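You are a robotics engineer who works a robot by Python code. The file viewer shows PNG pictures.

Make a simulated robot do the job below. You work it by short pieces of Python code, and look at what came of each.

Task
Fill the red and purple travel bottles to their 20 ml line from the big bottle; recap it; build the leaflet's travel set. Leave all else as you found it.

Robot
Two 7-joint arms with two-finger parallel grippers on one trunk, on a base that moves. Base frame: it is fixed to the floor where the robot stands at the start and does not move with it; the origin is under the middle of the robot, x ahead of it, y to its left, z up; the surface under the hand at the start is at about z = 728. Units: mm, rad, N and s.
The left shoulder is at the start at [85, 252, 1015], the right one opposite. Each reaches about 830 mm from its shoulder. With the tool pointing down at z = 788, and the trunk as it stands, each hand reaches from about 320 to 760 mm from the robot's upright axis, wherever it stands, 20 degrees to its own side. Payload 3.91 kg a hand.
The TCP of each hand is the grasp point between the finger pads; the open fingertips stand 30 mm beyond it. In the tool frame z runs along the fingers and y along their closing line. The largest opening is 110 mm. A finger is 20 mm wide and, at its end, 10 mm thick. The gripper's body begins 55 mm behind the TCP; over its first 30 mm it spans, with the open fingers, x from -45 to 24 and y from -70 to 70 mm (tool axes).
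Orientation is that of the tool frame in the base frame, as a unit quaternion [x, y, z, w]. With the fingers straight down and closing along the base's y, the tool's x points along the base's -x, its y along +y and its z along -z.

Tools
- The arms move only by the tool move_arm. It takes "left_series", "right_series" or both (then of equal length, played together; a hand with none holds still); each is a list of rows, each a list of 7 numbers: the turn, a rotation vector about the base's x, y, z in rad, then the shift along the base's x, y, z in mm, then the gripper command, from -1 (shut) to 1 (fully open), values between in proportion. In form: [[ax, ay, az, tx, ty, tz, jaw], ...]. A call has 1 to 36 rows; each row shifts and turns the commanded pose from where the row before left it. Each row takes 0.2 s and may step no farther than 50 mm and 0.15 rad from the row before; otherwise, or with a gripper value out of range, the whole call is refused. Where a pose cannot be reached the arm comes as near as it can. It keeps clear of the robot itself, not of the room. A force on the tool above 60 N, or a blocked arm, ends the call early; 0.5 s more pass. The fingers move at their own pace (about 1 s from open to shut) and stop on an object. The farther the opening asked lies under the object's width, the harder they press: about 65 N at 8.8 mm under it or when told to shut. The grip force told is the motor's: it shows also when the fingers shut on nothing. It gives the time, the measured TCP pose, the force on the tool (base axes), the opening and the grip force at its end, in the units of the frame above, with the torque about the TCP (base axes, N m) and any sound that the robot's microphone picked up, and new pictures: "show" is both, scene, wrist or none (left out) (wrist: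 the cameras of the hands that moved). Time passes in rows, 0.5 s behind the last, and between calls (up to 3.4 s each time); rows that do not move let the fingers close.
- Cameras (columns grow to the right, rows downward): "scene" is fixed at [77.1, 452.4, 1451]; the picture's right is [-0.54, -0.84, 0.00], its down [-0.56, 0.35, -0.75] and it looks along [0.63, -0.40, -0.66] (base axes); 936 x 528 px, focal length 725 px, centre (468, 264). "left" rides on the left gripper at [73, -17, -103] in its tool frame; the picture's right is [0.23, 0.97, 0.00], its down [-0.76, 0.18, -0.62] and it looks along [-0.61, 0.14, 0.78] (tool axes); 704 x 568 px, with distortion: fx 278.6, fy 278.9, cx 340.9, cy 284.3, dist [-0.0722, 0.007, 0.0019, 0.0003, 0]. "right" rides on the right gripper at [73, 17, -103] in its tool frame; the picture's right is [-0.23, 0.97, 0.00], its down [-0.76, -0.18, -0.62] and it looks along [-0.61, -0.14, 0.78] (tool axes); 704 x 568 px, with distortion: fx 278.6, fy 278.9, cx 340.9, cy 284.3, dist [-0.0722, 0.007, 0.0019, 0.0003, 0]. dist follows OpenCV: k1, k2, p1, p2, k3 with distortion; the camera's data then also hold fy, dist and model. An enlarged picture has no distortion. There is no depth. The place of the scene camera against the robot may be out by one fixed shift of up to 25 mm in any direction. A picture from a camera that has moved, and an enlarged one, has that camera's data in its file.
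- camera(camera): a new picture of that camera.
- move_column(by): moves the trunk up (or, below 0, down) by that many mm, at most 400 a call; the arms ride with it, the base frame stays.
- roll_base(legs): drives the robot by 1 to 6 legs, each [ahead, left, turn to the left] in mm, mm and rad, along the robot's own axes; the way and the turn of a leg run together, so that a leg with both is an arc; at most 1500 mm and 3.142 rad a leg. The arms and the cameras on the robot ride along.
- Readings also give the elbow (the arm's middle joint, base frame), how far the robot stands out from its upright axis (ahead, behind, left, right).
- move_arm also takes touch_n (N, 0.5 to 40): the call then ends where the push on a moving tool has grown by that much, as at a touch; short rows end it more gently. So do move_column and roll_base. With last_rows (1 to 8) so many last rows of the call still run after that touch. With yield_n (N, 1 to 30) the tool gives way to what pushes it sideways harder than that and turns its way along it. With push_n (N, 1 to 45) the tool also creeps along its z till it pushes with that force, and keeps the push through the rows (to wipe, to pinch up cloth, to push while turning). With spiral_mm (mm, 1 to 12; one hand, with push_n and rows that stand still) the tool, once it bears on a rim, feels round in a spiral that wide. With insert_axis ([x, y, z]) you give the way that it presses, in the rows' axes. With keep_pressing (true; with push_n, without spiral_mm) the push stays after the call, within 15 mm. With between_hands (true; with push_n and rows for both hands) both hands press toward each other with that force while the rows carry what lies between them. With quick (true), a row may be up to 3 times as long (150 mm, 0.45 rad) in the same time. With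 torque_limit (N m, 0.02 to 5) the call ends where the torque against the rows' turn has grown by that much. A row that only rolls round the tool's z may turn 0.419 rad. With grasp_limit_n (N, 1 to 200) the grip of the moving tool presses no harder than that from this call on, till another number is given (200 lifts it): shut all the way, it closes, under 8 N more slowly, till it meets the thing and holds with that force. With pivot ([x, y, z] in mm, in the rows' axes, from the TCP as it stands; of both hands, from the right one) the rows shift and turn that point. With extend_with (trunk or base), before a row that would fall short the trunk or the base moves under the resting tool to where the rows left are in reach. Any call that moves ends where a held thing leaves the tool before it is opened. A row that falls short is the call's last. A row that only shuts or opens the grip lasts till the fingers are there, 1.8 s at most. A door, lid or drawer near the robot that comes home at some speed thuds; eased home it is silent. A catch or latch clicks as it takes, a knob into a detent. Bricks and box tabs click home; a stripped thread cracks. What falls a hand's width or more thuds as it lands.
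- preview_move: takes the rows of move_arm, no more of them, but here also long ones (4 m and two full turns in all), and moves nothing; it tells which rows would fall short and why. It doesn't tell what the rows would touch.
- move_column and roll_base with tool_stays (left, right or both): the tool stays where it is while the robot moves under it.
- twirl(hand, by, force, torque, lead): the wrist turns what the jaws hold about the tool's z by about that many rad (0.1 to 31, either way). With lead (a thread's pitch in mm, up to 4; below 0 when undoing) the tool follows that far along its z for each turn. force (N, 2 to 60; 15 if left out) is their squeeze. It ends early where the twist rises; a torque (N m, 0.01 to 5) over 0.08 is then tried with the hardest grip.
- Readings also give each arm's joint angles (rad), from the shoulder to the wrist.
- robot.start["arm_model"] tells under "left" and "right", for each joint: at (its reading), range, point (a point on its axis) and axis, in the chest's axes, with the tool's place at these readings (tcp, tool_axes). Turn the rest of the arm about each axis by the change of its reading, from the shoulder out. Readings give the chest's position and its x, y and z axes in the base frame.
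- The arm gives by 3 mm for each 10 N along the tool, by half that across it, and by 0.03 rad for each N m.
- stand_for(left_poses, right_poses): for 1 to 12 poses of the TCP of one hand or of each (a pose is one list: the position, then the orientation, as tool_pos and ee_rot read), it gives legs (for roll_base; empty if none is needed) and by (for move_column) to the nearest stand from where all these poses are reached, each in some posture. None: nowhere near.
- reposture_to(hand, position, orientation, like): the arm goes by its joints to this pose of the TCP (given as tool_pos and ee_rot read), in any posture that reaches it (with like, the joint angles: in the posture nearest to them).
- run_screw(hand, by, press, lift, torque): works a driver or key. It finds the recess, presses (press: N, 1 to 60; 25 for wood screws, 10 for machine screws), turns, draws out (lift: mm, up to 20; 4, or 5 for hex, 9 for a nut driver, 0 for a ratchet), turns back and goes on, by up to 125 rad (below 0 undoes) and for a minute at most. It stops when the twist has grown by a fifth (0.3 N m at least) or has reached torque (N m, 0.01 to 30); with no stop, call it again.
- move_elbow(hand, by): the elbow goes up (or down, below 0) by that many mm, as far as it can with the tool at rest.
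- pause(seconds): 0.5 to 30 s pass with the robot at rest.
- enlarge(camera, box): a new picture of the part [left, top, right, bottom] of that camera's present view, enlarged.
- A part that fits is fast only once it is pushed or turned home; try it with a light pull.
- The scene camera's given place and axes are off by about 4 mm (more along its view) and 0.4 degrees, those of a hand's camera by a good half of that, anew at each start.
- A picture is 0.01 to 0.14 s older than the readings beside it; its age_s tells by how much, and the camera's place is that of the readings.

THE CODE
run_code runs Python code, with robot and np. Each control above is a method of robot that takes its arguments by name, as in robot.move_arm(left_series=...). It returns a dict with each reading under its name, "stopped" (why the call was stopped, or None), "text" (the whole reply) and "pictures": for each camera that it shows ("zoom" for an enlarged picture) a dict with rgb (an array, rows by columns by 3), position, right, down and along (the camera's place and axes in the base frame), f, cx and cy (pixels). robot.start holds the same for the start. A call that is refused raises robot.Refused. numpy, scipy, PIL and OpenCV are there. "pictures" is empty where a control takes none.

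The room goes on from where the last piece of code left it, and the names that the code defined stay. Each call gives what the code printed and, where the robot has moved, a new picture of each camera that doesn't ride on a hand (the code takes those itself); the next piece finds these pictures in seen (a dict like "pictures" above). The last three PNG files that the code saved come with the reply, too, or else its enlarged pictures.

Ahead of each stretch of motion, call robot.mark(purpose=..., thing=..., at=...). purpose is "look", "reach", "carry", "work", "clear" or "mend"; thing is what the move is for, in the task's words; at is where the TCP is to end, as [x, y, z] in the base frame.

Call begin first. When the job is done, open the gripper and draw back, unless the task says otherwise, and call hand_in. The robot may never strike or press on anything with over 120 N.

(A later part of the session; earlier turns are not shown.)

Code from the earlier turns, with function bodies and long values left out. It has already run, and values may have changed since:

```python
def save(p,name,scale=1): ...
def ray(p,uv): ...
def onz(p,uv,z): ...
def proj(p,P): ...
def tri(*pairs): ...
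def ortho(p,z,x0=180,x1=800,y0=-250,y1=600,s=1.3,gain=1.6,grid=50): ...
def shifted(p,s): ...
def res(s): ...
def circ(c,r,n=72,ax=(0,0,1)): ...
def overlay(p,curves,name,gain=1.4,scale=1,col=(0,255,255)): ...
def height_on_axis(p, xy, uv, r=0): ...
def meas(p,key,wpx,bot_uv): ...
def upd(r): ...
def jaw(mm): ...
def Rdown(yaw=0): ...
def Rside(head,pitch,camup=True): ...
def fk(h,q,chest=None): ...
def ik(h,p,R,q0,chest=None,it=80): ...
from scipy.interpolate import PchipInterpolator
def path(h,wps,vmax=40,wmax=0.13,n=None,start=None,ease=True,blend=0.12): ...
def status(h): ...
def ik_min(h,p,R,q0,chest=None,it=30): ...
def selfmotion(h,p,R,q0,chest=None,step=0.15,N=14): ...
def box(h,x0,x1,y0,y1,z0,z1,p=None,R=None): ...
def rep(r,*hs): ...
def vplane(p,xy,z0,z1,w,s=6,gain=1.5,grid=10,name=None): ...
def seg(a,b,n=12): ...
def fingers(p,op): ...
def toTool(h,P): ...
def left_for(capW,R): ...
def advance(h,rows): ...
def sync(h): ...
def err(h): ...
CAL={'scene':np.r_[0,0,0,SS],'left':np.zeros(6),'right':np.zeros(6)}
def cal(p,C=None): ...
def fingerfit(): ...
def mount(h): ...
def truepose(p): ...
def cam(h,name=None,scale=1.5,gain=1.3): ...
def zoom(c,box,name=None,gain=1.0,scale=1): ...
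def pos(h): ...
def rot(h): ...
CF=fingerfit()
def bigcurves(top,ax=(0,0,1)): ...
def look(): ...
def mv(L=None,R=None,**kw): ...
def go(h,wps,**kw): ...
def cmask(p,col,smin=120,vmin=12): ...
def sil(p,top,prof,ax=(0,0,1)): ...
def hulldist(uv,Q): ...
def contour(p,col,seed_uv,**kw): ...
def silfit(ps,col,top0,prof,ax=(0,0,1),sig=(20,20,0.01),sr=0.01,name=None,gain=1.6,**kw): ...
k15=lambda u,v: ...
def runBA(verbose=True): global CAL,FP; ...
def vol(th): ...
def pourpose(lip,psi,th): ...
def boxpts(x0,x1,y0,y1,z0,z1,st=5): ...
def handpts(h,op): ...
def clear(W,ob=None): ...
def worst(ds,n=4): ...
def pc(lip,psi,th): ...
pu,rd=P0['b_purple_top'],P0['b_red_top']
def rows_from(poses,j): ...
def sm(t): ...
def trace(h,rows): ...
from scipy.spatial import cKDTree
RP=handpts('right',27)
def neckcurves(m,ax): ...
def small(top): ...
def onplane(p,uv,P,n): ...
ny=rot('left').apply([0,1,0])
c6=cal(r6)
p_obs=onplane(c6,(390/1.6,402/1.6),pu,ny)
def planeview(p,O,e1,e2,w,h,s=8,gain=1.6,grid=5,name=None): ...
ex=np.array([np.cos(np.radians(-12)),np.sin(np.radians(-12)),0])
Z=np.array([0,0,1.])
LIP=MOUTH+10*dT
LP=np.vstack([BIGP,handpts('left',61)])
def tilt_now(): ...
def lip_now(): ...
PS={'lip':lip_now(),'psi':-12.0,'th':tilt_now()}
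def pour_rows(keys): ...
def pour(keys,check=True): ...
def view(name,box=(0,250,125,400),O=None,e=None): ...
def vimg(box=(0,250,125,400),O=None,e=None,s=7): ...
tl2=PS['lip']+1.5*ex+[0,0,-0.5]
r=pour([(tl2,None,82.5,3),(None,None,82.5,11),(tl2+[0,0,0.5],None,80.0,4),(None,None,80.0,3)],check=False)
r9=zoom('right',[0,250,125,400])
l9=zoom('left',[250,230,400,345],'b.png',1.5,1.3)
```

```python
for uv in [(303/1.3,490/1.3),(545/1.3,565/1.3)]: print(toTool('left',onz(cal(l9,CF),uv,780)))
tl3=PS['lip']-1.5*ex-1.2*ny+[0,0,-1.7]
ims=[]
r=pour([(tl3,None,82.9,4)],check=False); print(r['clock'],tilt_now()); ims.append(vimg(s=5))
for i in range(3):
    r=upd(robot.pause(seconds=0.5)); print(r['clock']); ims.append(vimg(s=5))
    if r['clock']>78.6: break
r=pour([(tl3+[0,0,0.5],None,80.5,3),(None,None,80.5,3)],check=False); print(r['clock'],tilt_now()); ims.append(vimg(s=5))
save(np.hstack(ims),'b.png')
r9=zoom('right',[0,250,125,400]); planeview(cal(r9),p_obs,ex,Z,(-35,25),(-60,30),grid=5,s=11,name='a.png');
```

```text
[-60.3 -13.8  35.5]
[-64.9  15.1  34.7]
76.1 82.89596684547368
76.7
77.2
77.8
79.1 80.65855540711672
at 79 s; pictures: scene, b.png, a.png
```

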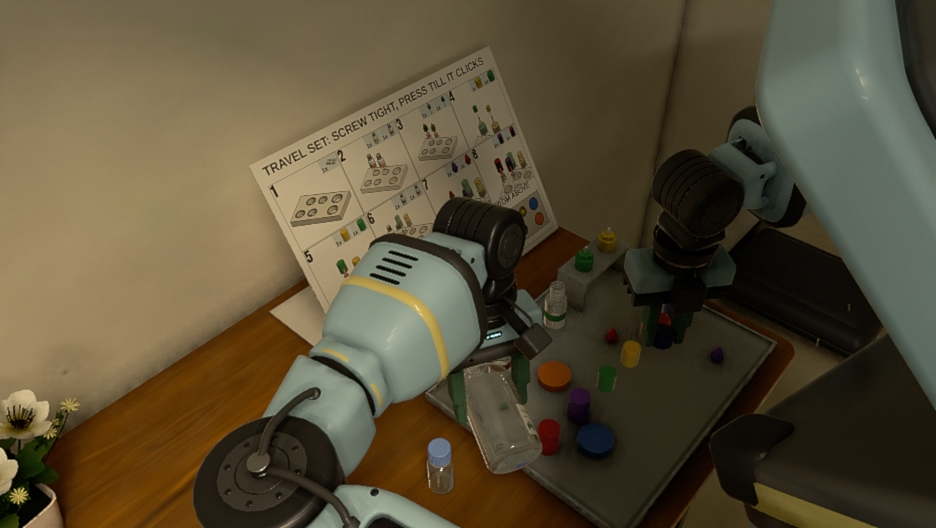

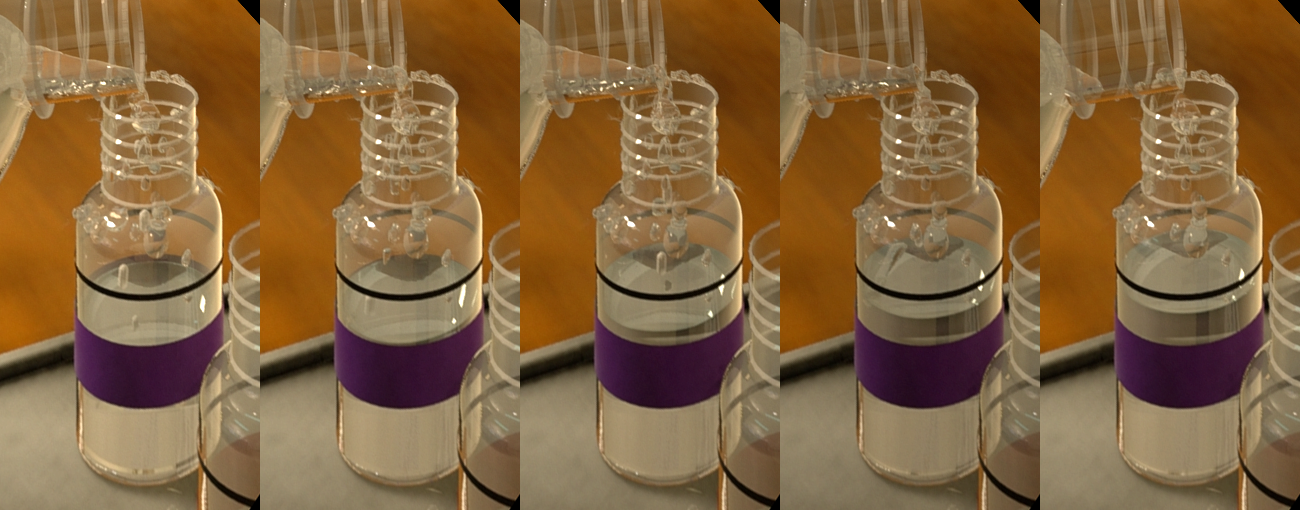

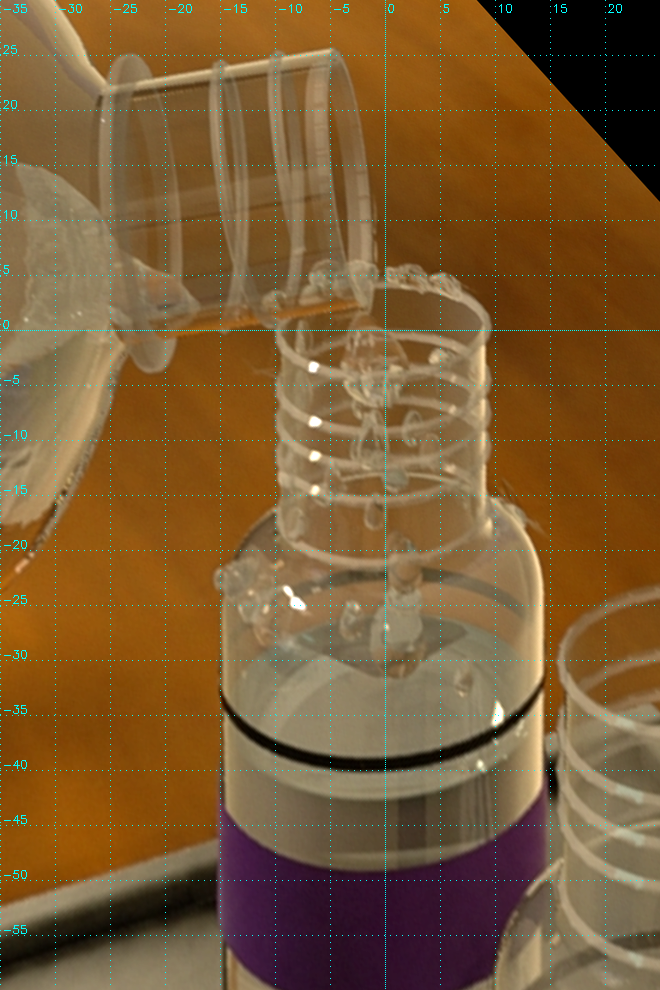

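```python
r=pour([(tl3,None,83.3,4),(None,None,83.3,5),(tl3+[0,0,0.5],None,80.8,3),(None,None,80.8,3)],check=False); print(r['clock'],tilt_now())
r9=zoom('right',[0,250,125,400]); planeview(cal(r9),p_obs,ex,Z,(-35,25),(-60,30),grid=5,s=11,name='a.png');
```

```text
82.3 80.82840093555599
at 82 s; pictures: scene, a.png
```

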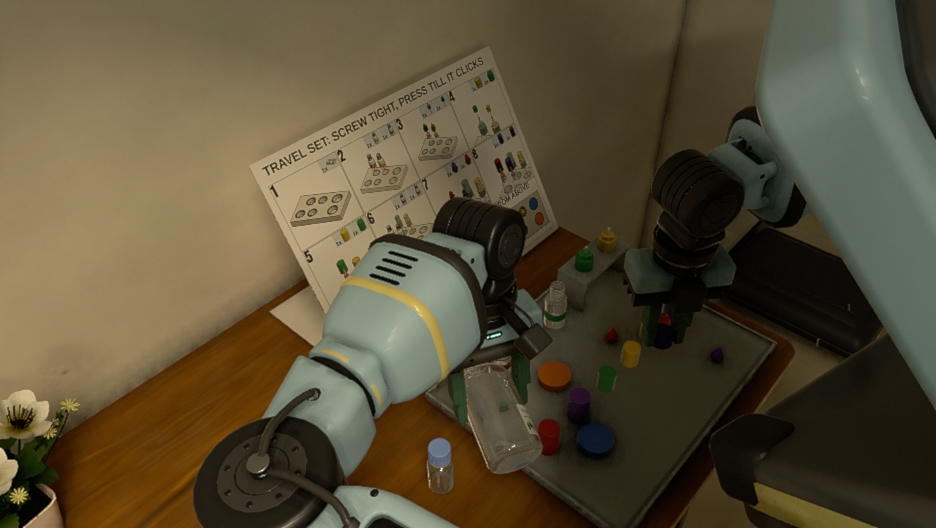

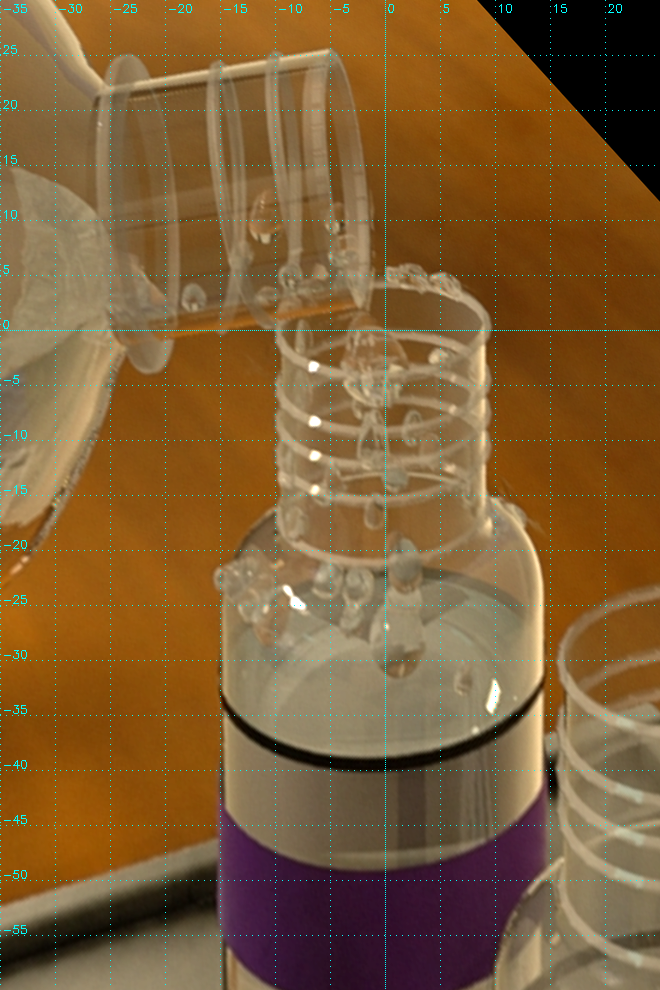

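```python
print('lip now',lip_now()-pu,PS['lip']-pu)
for psi in (-23,-25,-27): print(psi,worst([pc(rd+[-2.5,1,4.5],psi,th) for th in (82,84,86)]))
psr=-25.0; exr=np.array([np.cos(np.radians(psr)),np.sin(np.radians(psr)),0]); nyr=np.array([-exr[1],exr[0],0])
off=PS['lip']-(pu-2.5*ex+[0,0,4])  # model offset that gave a centred stream
print(off)
trd=rd-2.5*exr+[0,0,4]+off
keys=[(PS['lip']+[-3,-4,17],-13,79,4),(trd+[0,0,14],psr,79,7),(trd+[0,0,4],psr,80.5,4)]
# blend the three legs into one flowing path
def blend(keys,N):
    K=np.array([np.r_[PS['lip'],PS['psi'],PS['th']]]+[np.r_[k[0],k[1],k[2]] for k in keys]); s=np.r_[0,np.cumsum([k[3] for k in keys])]
    f=PchipInterpolator(s,K); tt=np.linspace(0,1,N+1); Kf=f((0.5*sm(tt)+0.5*tt)*s[-1])
    poses=[pourpose(k[:3],k[3],k[4]) for k in Kf]; return rows_from(poses,-1.0),poses,Kf[-1]
rows,poses,kf=blend(keys,15)
print([worst([clear(R.apply(LP)+p)],2) for p,R in poses])
print(round(float(cKDTree(rot('right').apply(RP)+pos('right')).query(poses[-1][1].apply(LP)+poses[-1][0])[0].min())))
print(robot.preview_move(left_series=rows)['text'])
```

```text
lip now [-3.6 -1.3  4.9] [-2.6 -0.3  6. ]
-23 [('red', 2.4), ('cap_red', 4.4), ('purple', 7.0), ('purple_body', 10.3)]
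-25 [('red', 2.4), ('purple', 5.5), ('cap_red', 6.8), ('purple_body', 9.7)]
-27 [('red', 2.4), ('purple', 3.8), ('purple_body', 8.7), ('cap_red', 9.6)]
[-0.2 -0.8  2. ]
[[('purple', 3.7), ('purple_body', 14.3)], [('purple', 7.3), ('purple_body', 17.0)], [('purple', 11.9), ('purple_body', 20.1)], [('purple', 16.1), ('purple_body', 23.3)], [('purple', 18.8), ('purple_body', 25.4)], [('purple', 18.7), ('purple_body', 25.4)], [('purple', 15.7), ('purple_body', 23.3)], [('purple', 11.9), ('purple_body', 20.5)], [('purple', 9.6), ('purple_body', 19.2)], [('purple', 10.0), ('cap_red', 16.0)], [('purple', 8.0), ('cap_red', 13.8)], [('purple', 7.0), ('cap_red', 12.9)], [('purple', 6.4), ('cap_red', 11.8)], [('purple', 6.4), ('cap_red', 10.4)], [('purple', 5.9), ('cap_red', 9.1)], [('purple', 5.8), ('red', 7.6)]]
71
every row is in reach
at 82 s; pictures: scene
```

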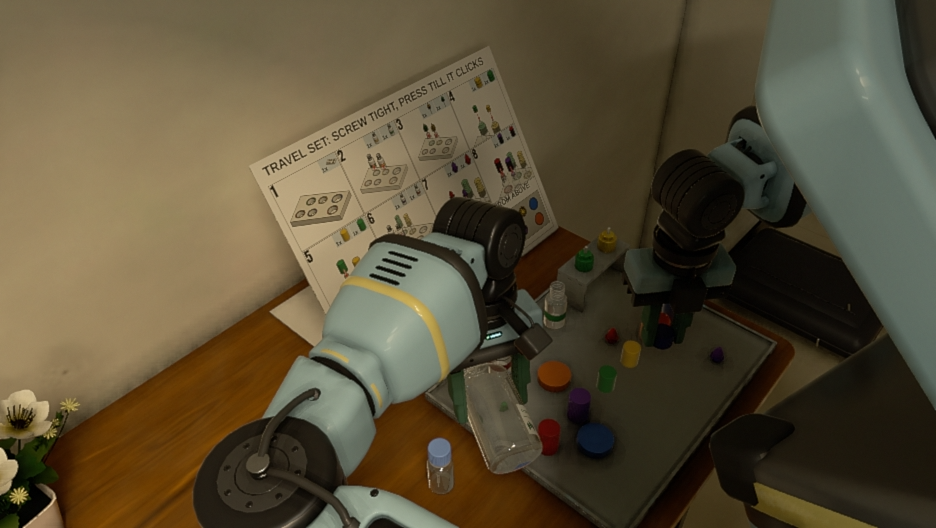

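```python
robot.mark(purpose='carry',thing='big bottle to the red travel bottle',at=list(map(float,poses[-1][0])))
r=mv(L=rows); PS.update(lip=kf[:3],psi=kf[3],th=kf[4]); rep(r,'left'); print(lip_now()-rd,tilt_now())
r10=zoom('right',[0,195,135,365]); c10=cal(r10)
rd_obs=onplane(c6,(371/1.6,136/1.6),rd,nyr); print(rd_obs-rd)
planeview(c10,rd_obs,exr,Z,(-60,25),(-70,35),grid=5,s=9,name='a.png');
l10=zoom('left',[250,230,400,345]); overlay(cal(l10,dict(CAL,left=CF['left'])),small(rd)+[circ(rd-[0,0,21],14.2),seg(pos('left')+rot('left').apply(LIP),pos('left')+rot('left').apply(LIP)-[0,0,60],20)],'b.png',1.5,1.3)
L10=cam('left','c.png')
```

```text
t 85.7 stopped: None
left p=[520.9 108.  828.1] F=[ 0.5 -0.6 -1.7] T=[-0.01, -0.03, 0.04] open=60.2 grip=44.1 q=[2.12, 0.42, -1.48, 1.58, 1.63, -1.77, 0.74] elbow [398.5 361.5 997.7]
  > left joints allow a turn about the tool's z of: [3.665, -2.269]
[-3.4  1.4  9. ] 80.33823404286133
[ 1.4 -0.6 -0.8]
at 86 s; pictures: scene, a.png, b.png, c.png
```

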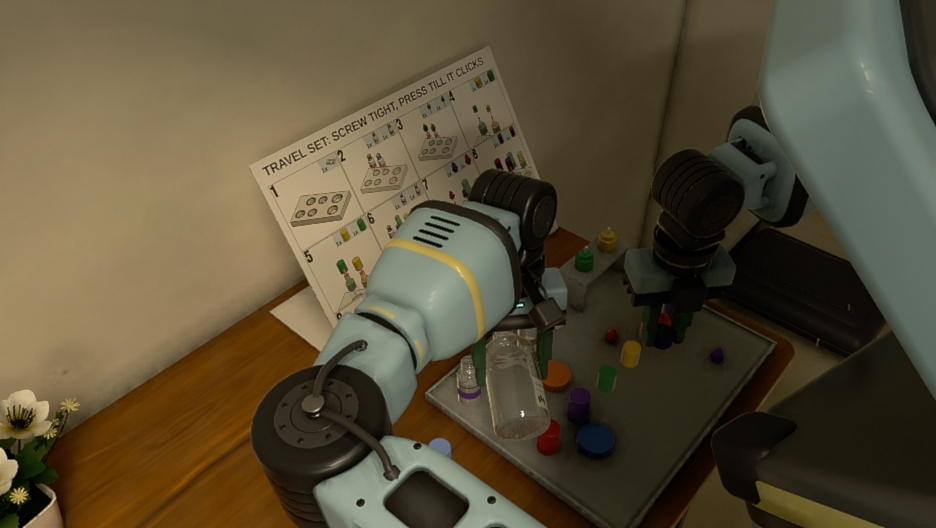

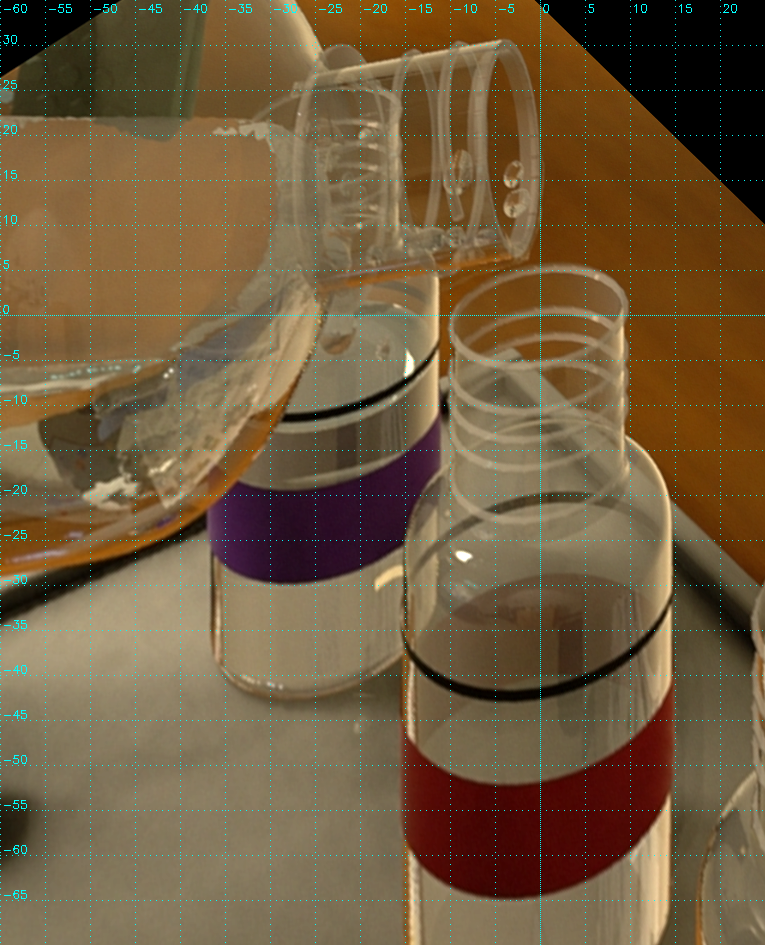

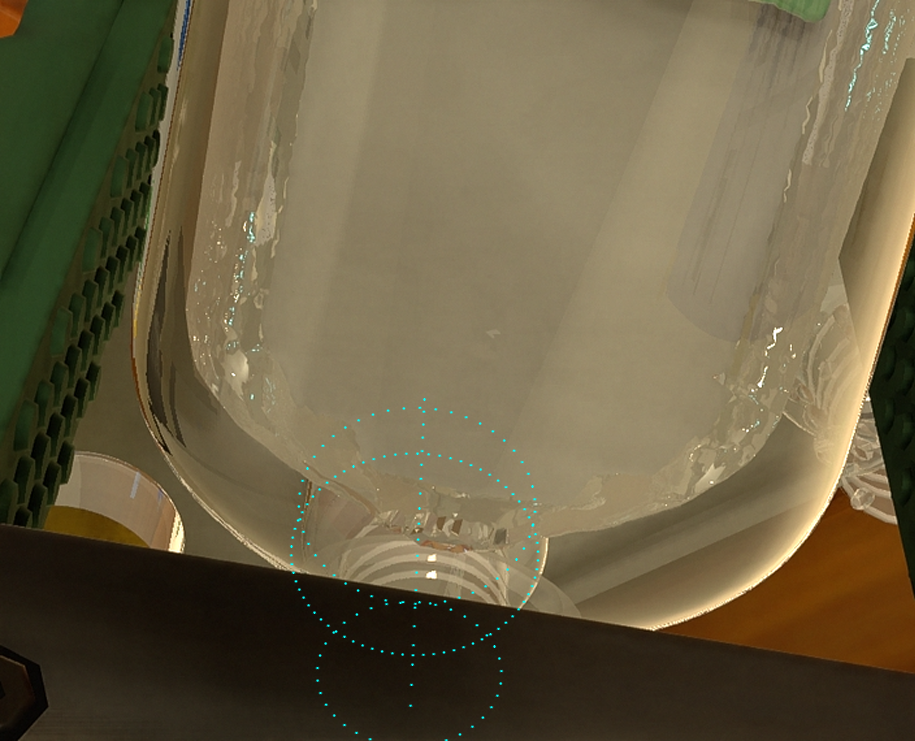

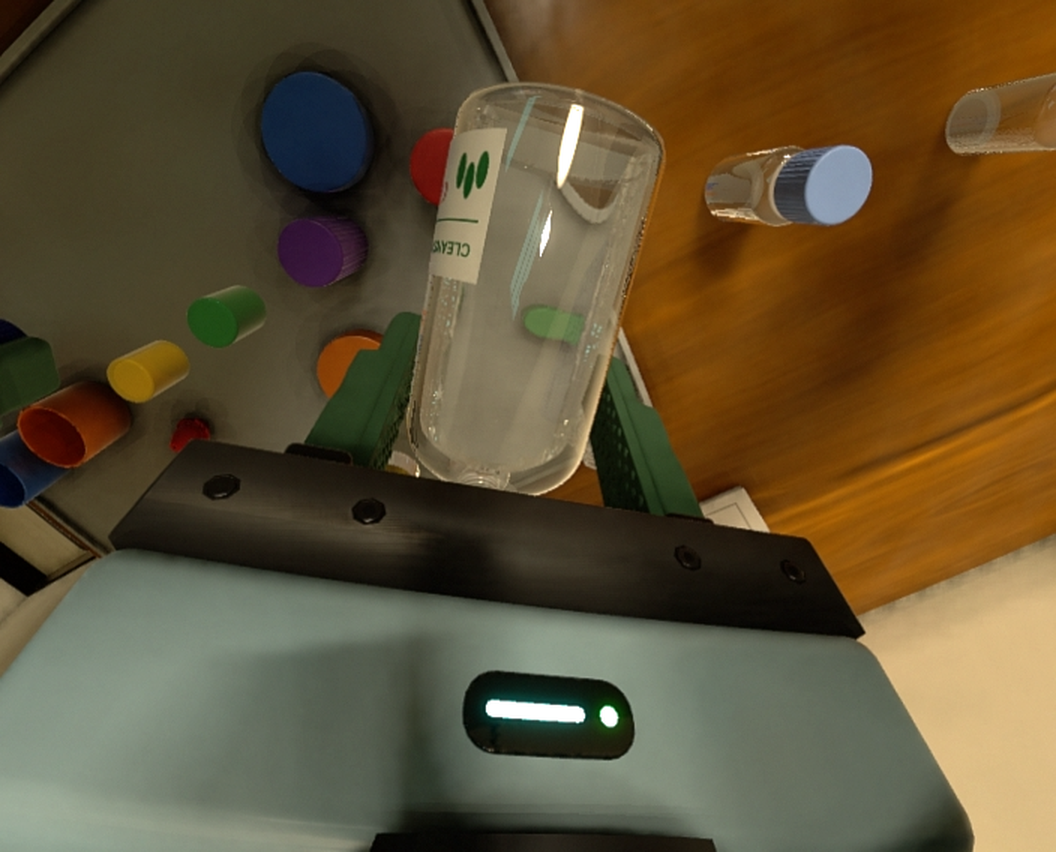

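```python
planeview(c10,p_obs,ex,Z,(-25,25),(-60,-5),grid=5,s=12,name='a.png');
s10=zoom('scene',[420,350,576,438]); 
im,e,d=vplane(cal(s10),pu,725,815,30,s=9,name='b.png',grid=0)
save(np.clip(s10['rgb']*1.6,0,255),'c.png')
```

```text
at 86 s; pictures: a.png, b.png, c.png
```

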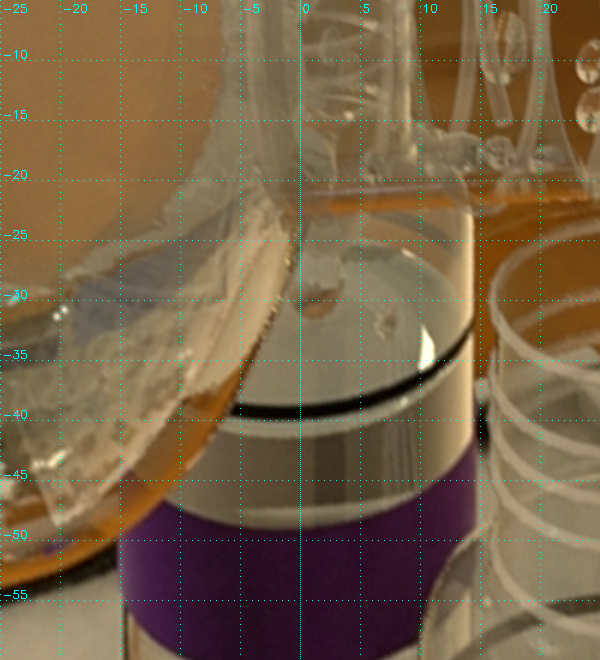

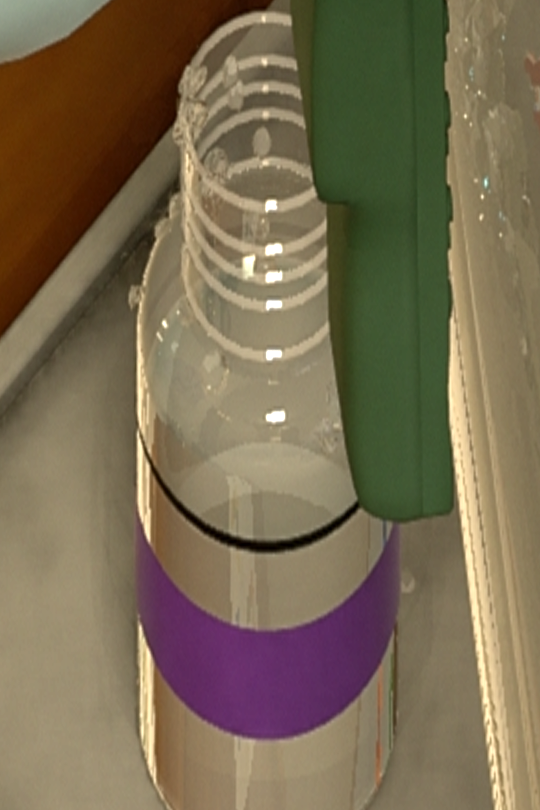

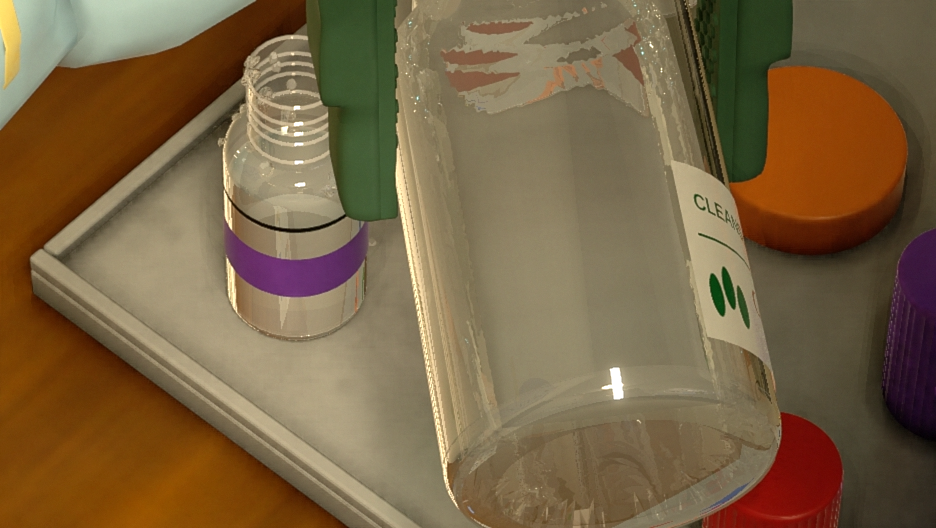

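```python
def pour_lin(keys):
    K=[np.r_[PS['lip'],PS['psi'],PS['th']]]
    for lip,th,n,smooth in keys:
        a=K[-1]; b=np.r_[a[:3] if lip is None else lip,a[3],th]
        for t in np.linspace(0,1,n+1)[1:]: K.append(a+(b-a)*(sm(t) if smooth else t))
    poses=[pourpose(k[:3],k[3],k[4]) for k in K]
    r=mv(L=rows_from(poses,-1.0)); PS.update(lip=K[-1][:3],th=K[-1][4]); return r
tr=PS['lip']+[0,0,-3.6]+0.4*exr
robot.mark(purpose='work',thing='pour into the red travel bottle',at=list(map(float,pourpose(tr,psr,84)[0])))
r=pour_lin([(tr,83.6,6,True),(None,84.9,24,False),(tr+[0,0,0.5],82.3,3,True),(None,82.3,3,False)]); rep(r,'left'); print(tilt_now())
def viewred(name):
    p=zoom('right',[0,195,135,365]); planeview(cal(p),rd_obs,exr,Z,(-45,25),(-70,20),grid=5,s=10,name=name); return p
viewred('a.png');
```

```text
t 93.4 stopped: None
left p=[521.8 108.  829.9] F=[ 0.8 -0.6 -0.6] T=[-0.03, -0.02, 0.01] open=60.2 grip=44.4 q=[2.18, 0.41, -1.56, 1.55, 1.71, -1.74, 0.72] elbow [ 403.8  355.5 1010.3]
  > left joints allow a turn about the tool's z of: [3.665, -2.269]
82.33413273164058
at 93 s; pictures: scene, a.png
```

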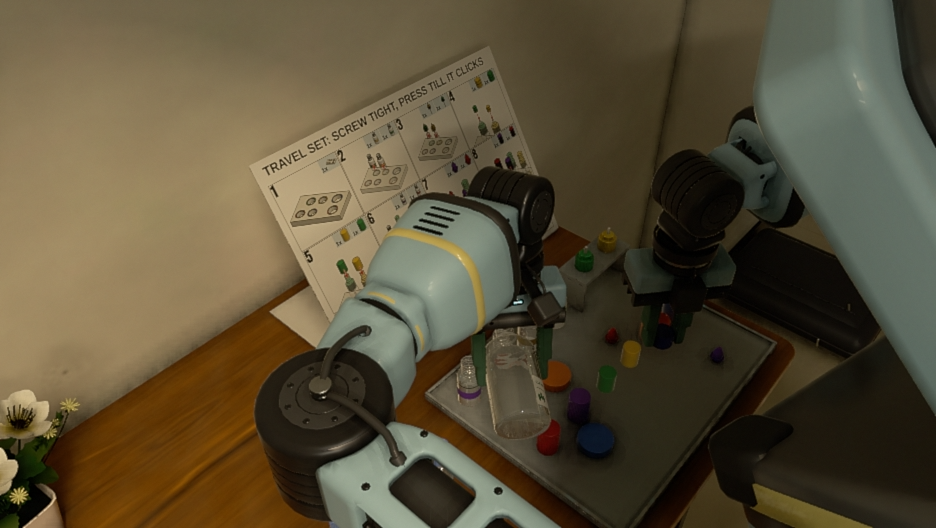

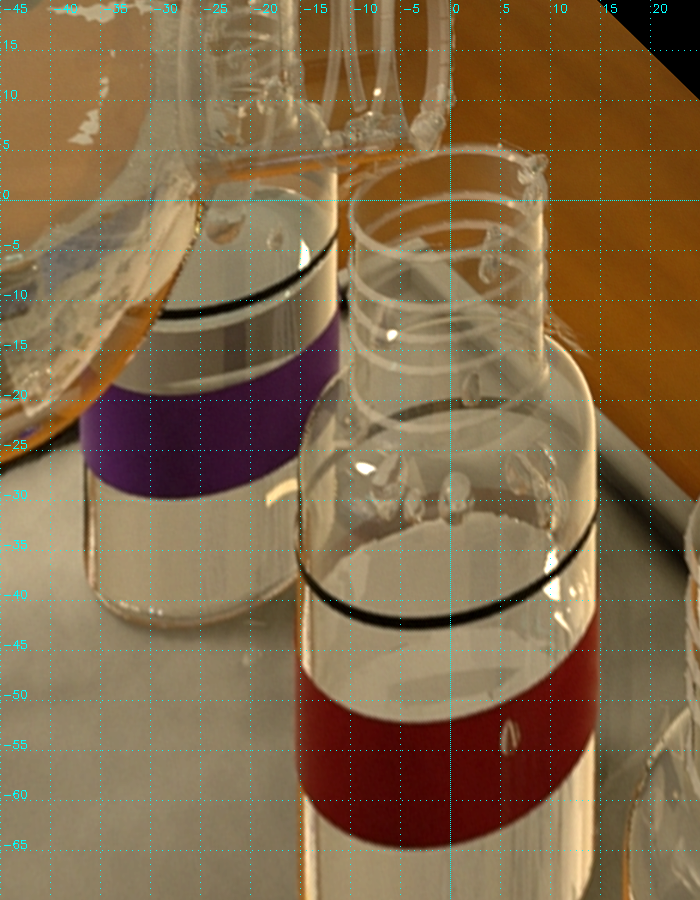

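```python
viewred('a.png'); print(lip_now()-rd)
```

```text
[-3.1  1.3  9. ]
at 94 s; pictures: a.png
```

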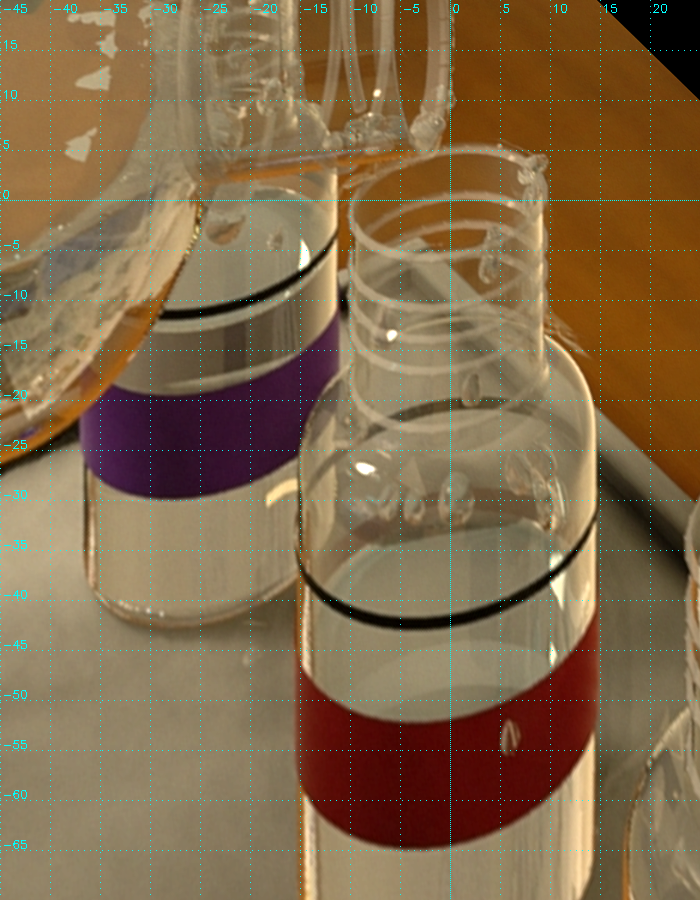

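```python
tr=tr+[0,0,-1.5]-0.5*exr
r=pour_lin([(tr,85.0,4,True),(None,85.4,11,False),(tr+[0,0,0.5],83.0,3,True),(None,83.0,8,False)]); rep(r,'left'); print(tilt_now())
viewred('a.png');
```

```text
t 99.0 stopped: None
left p=[521.4 106.3 829.1] F=[-0.1 -0.9 -1.5] T=[-0.01, -0.03, 0.0] open=60.2 grip=44.1 q=[2.18, 0.4, -1.56, 1.53, 1.71, -1.75, 0.71] elbow [ 407.6  353.5 1009.9]
  > left joints allow a turn about the tool's z of: [3.665, -2.269]
83.39628853580604
at 99 s; pictures: scene, a.png
```

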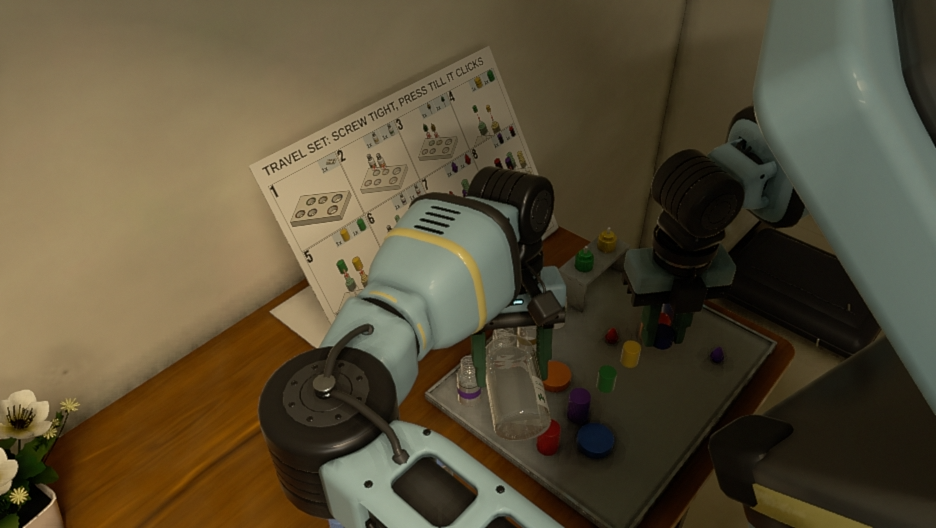

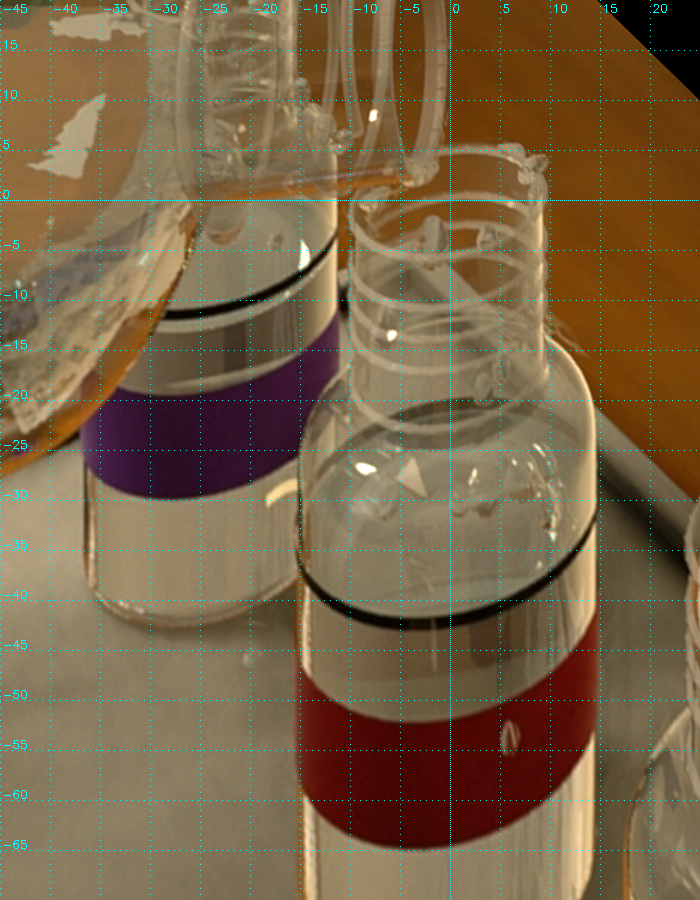

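```python
r=upd(robot.pause(seconds=3)); viewred('a.png');
```

```text
at 102 s; pictures: scene, a.png
```

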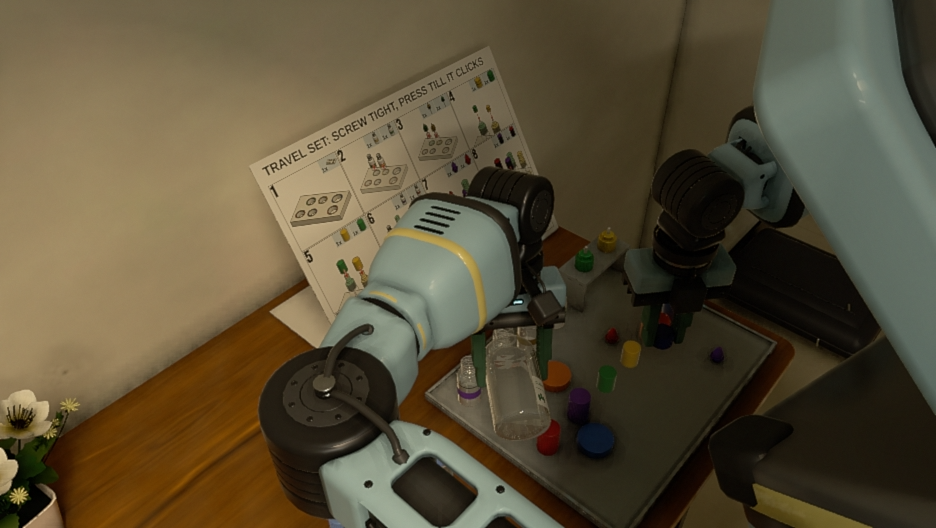

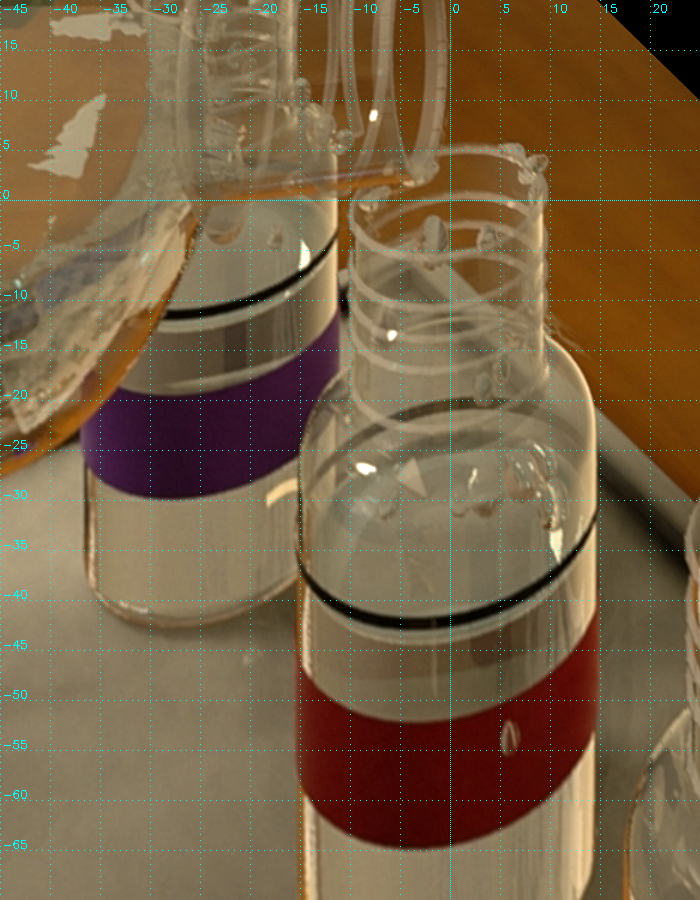

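```python
r=pour_lin([(tr,85.5,4,True),(None,85.5,3,False),(tr+[0,0,0.5],83.0,3,True),(None,83.0,1,False)]); print(tilt_now())
r=upd(robot.pause(seconds=5)); viewred('a.png');
```

```text
83.13047292510028
at 109 s; pictures: scene, a.png
```

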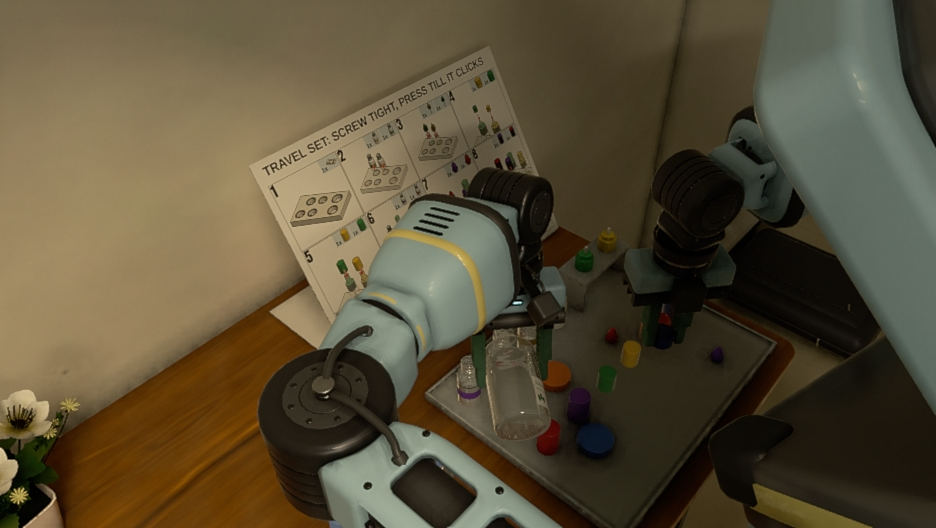

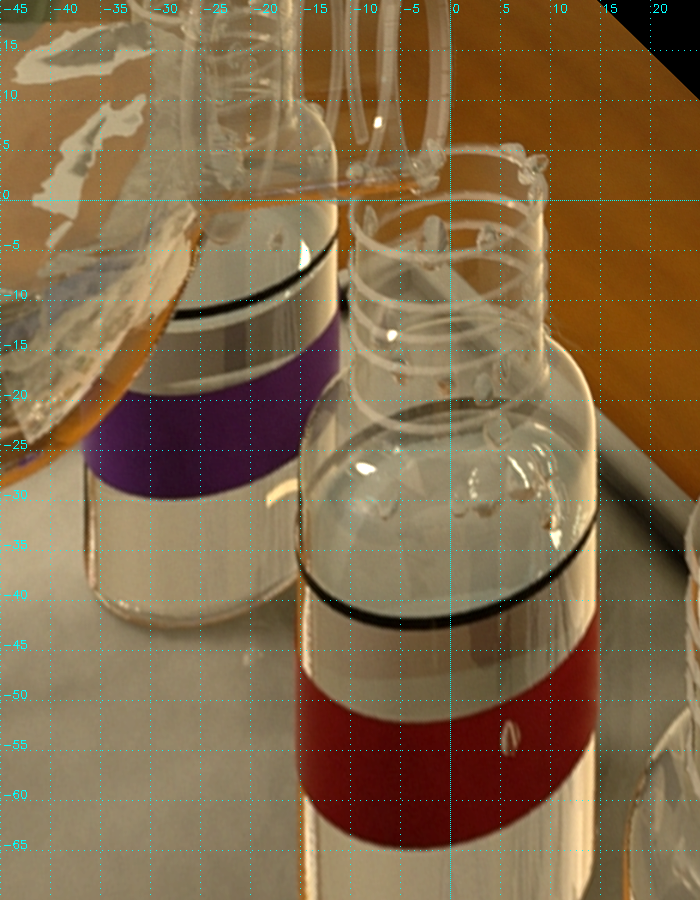

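```python
keys=[(PS['lip']+[0,0,14],psr,81.5,4),(tl3+[-3,-4,19],-13,81.5,7),(tl3+[0,0,3],-12,82.5,4)]
rows,poses,kf=blend(keys,15)
print([worst([clear(R.apply(LP)+p)],1) for p,R in poses])
robot.mark(purpose='carry',thing='big bottle to the purple travel bottle',at=list(map(float,poses[-1][0])))
r=mv(L=rows); PS.update(lip=kf[:3],psi=kf[3],th=kf[4]); rep(r,'left'); print(lip_now()-pu,tilt_now())
def viewpu(name):
    p=zoom('right',[0,250,125,400]); planeview(cal(p),p_obs,ex,Z,(-35,25),(-60,30),grid=5,s=10,name=name)
viewpu('a.png'); l9=zoom('left',[250,230,400,345],'b.png',1.5,1.3)
```

```text
[[('red', 3.4)], [('red', 6.0)], [('purple', 6.8)], [('purple', 7.2)], [('purple', 8.3)], [('purple', 9.7)], [('purple', 11.3)], [('purple', 11.4)], [('purple', 13.7)], [('purple', 17.5)], [('purple', 20.4)], [('purple', 20.6)], [('purple', 18.2)], [('purple', 14.2)], [('purple', 9.9)], [('purple', 6.4)]]
t 112.7 stopped: None
left p=[501.4 150.8 831. ] F=[-0.2  0.9 -1.4] T=[-0.02, -0.03, -0.02] open=59.9 grip=43.8 q=[2.16, 0.56, -1.55, 1.69, 1.73, -1.72, 0.93] elbow [ 382.9  403.7 1010.2]
  > left joints allow a turn about the tool's z of: [3.84, -2.094]
[-3.7  0.6 10.1] 82.71585081915967
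at 113 s; pictures: scene, a.png, b.png
```

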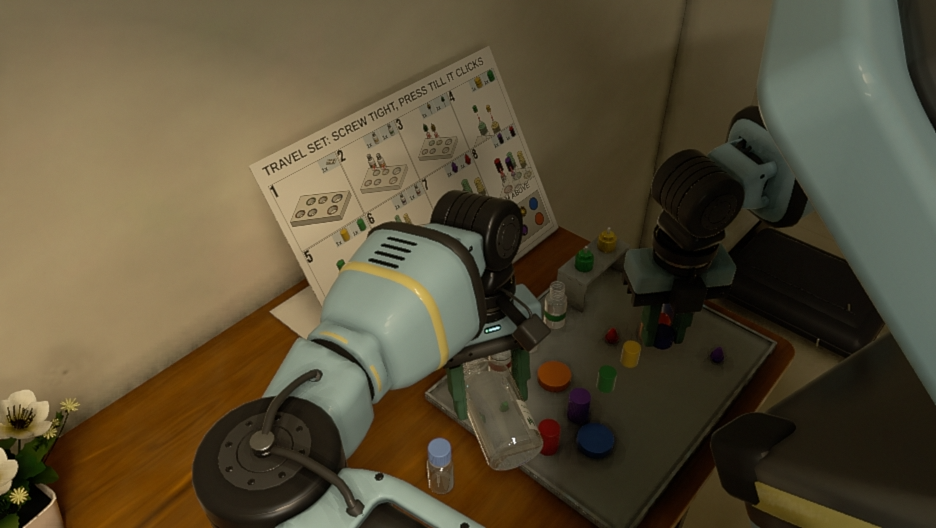

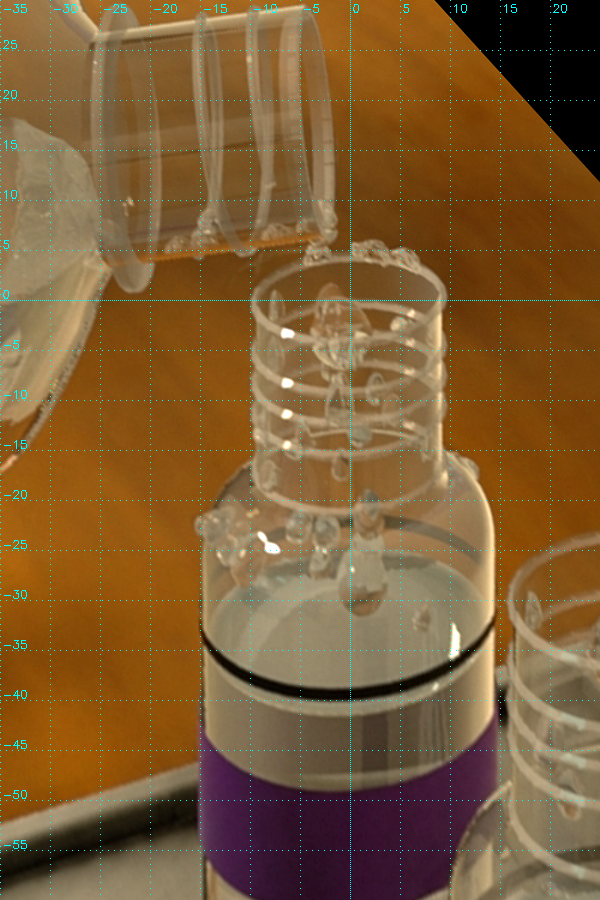

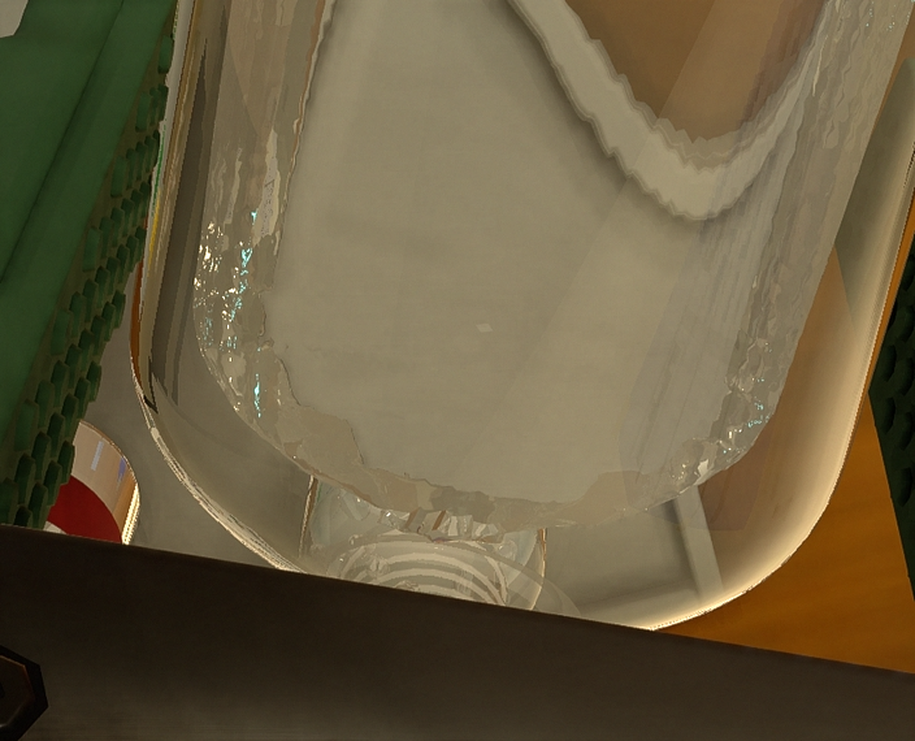

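```python
tp_=PS['lip']+[0,0,-3.8]+0.5*ex
robot.mark(purpose='work',thing='pour into the purple travel bottle',at=list(map(float,pourpose(tp_,-12,85)[0])))
r=pour_lin([(tp_,85.65,5,True),(None,85.65,3,False),(tp_+[0,0,0.5],83.0,3,True),(None,83.0,1,False)]); print(tilt_now())
r=upd(robot.pause(seconds=5)); viewpu('a.png');
```

```text
83.31889780977335
at 121 s; pictures: scene, a.png
```

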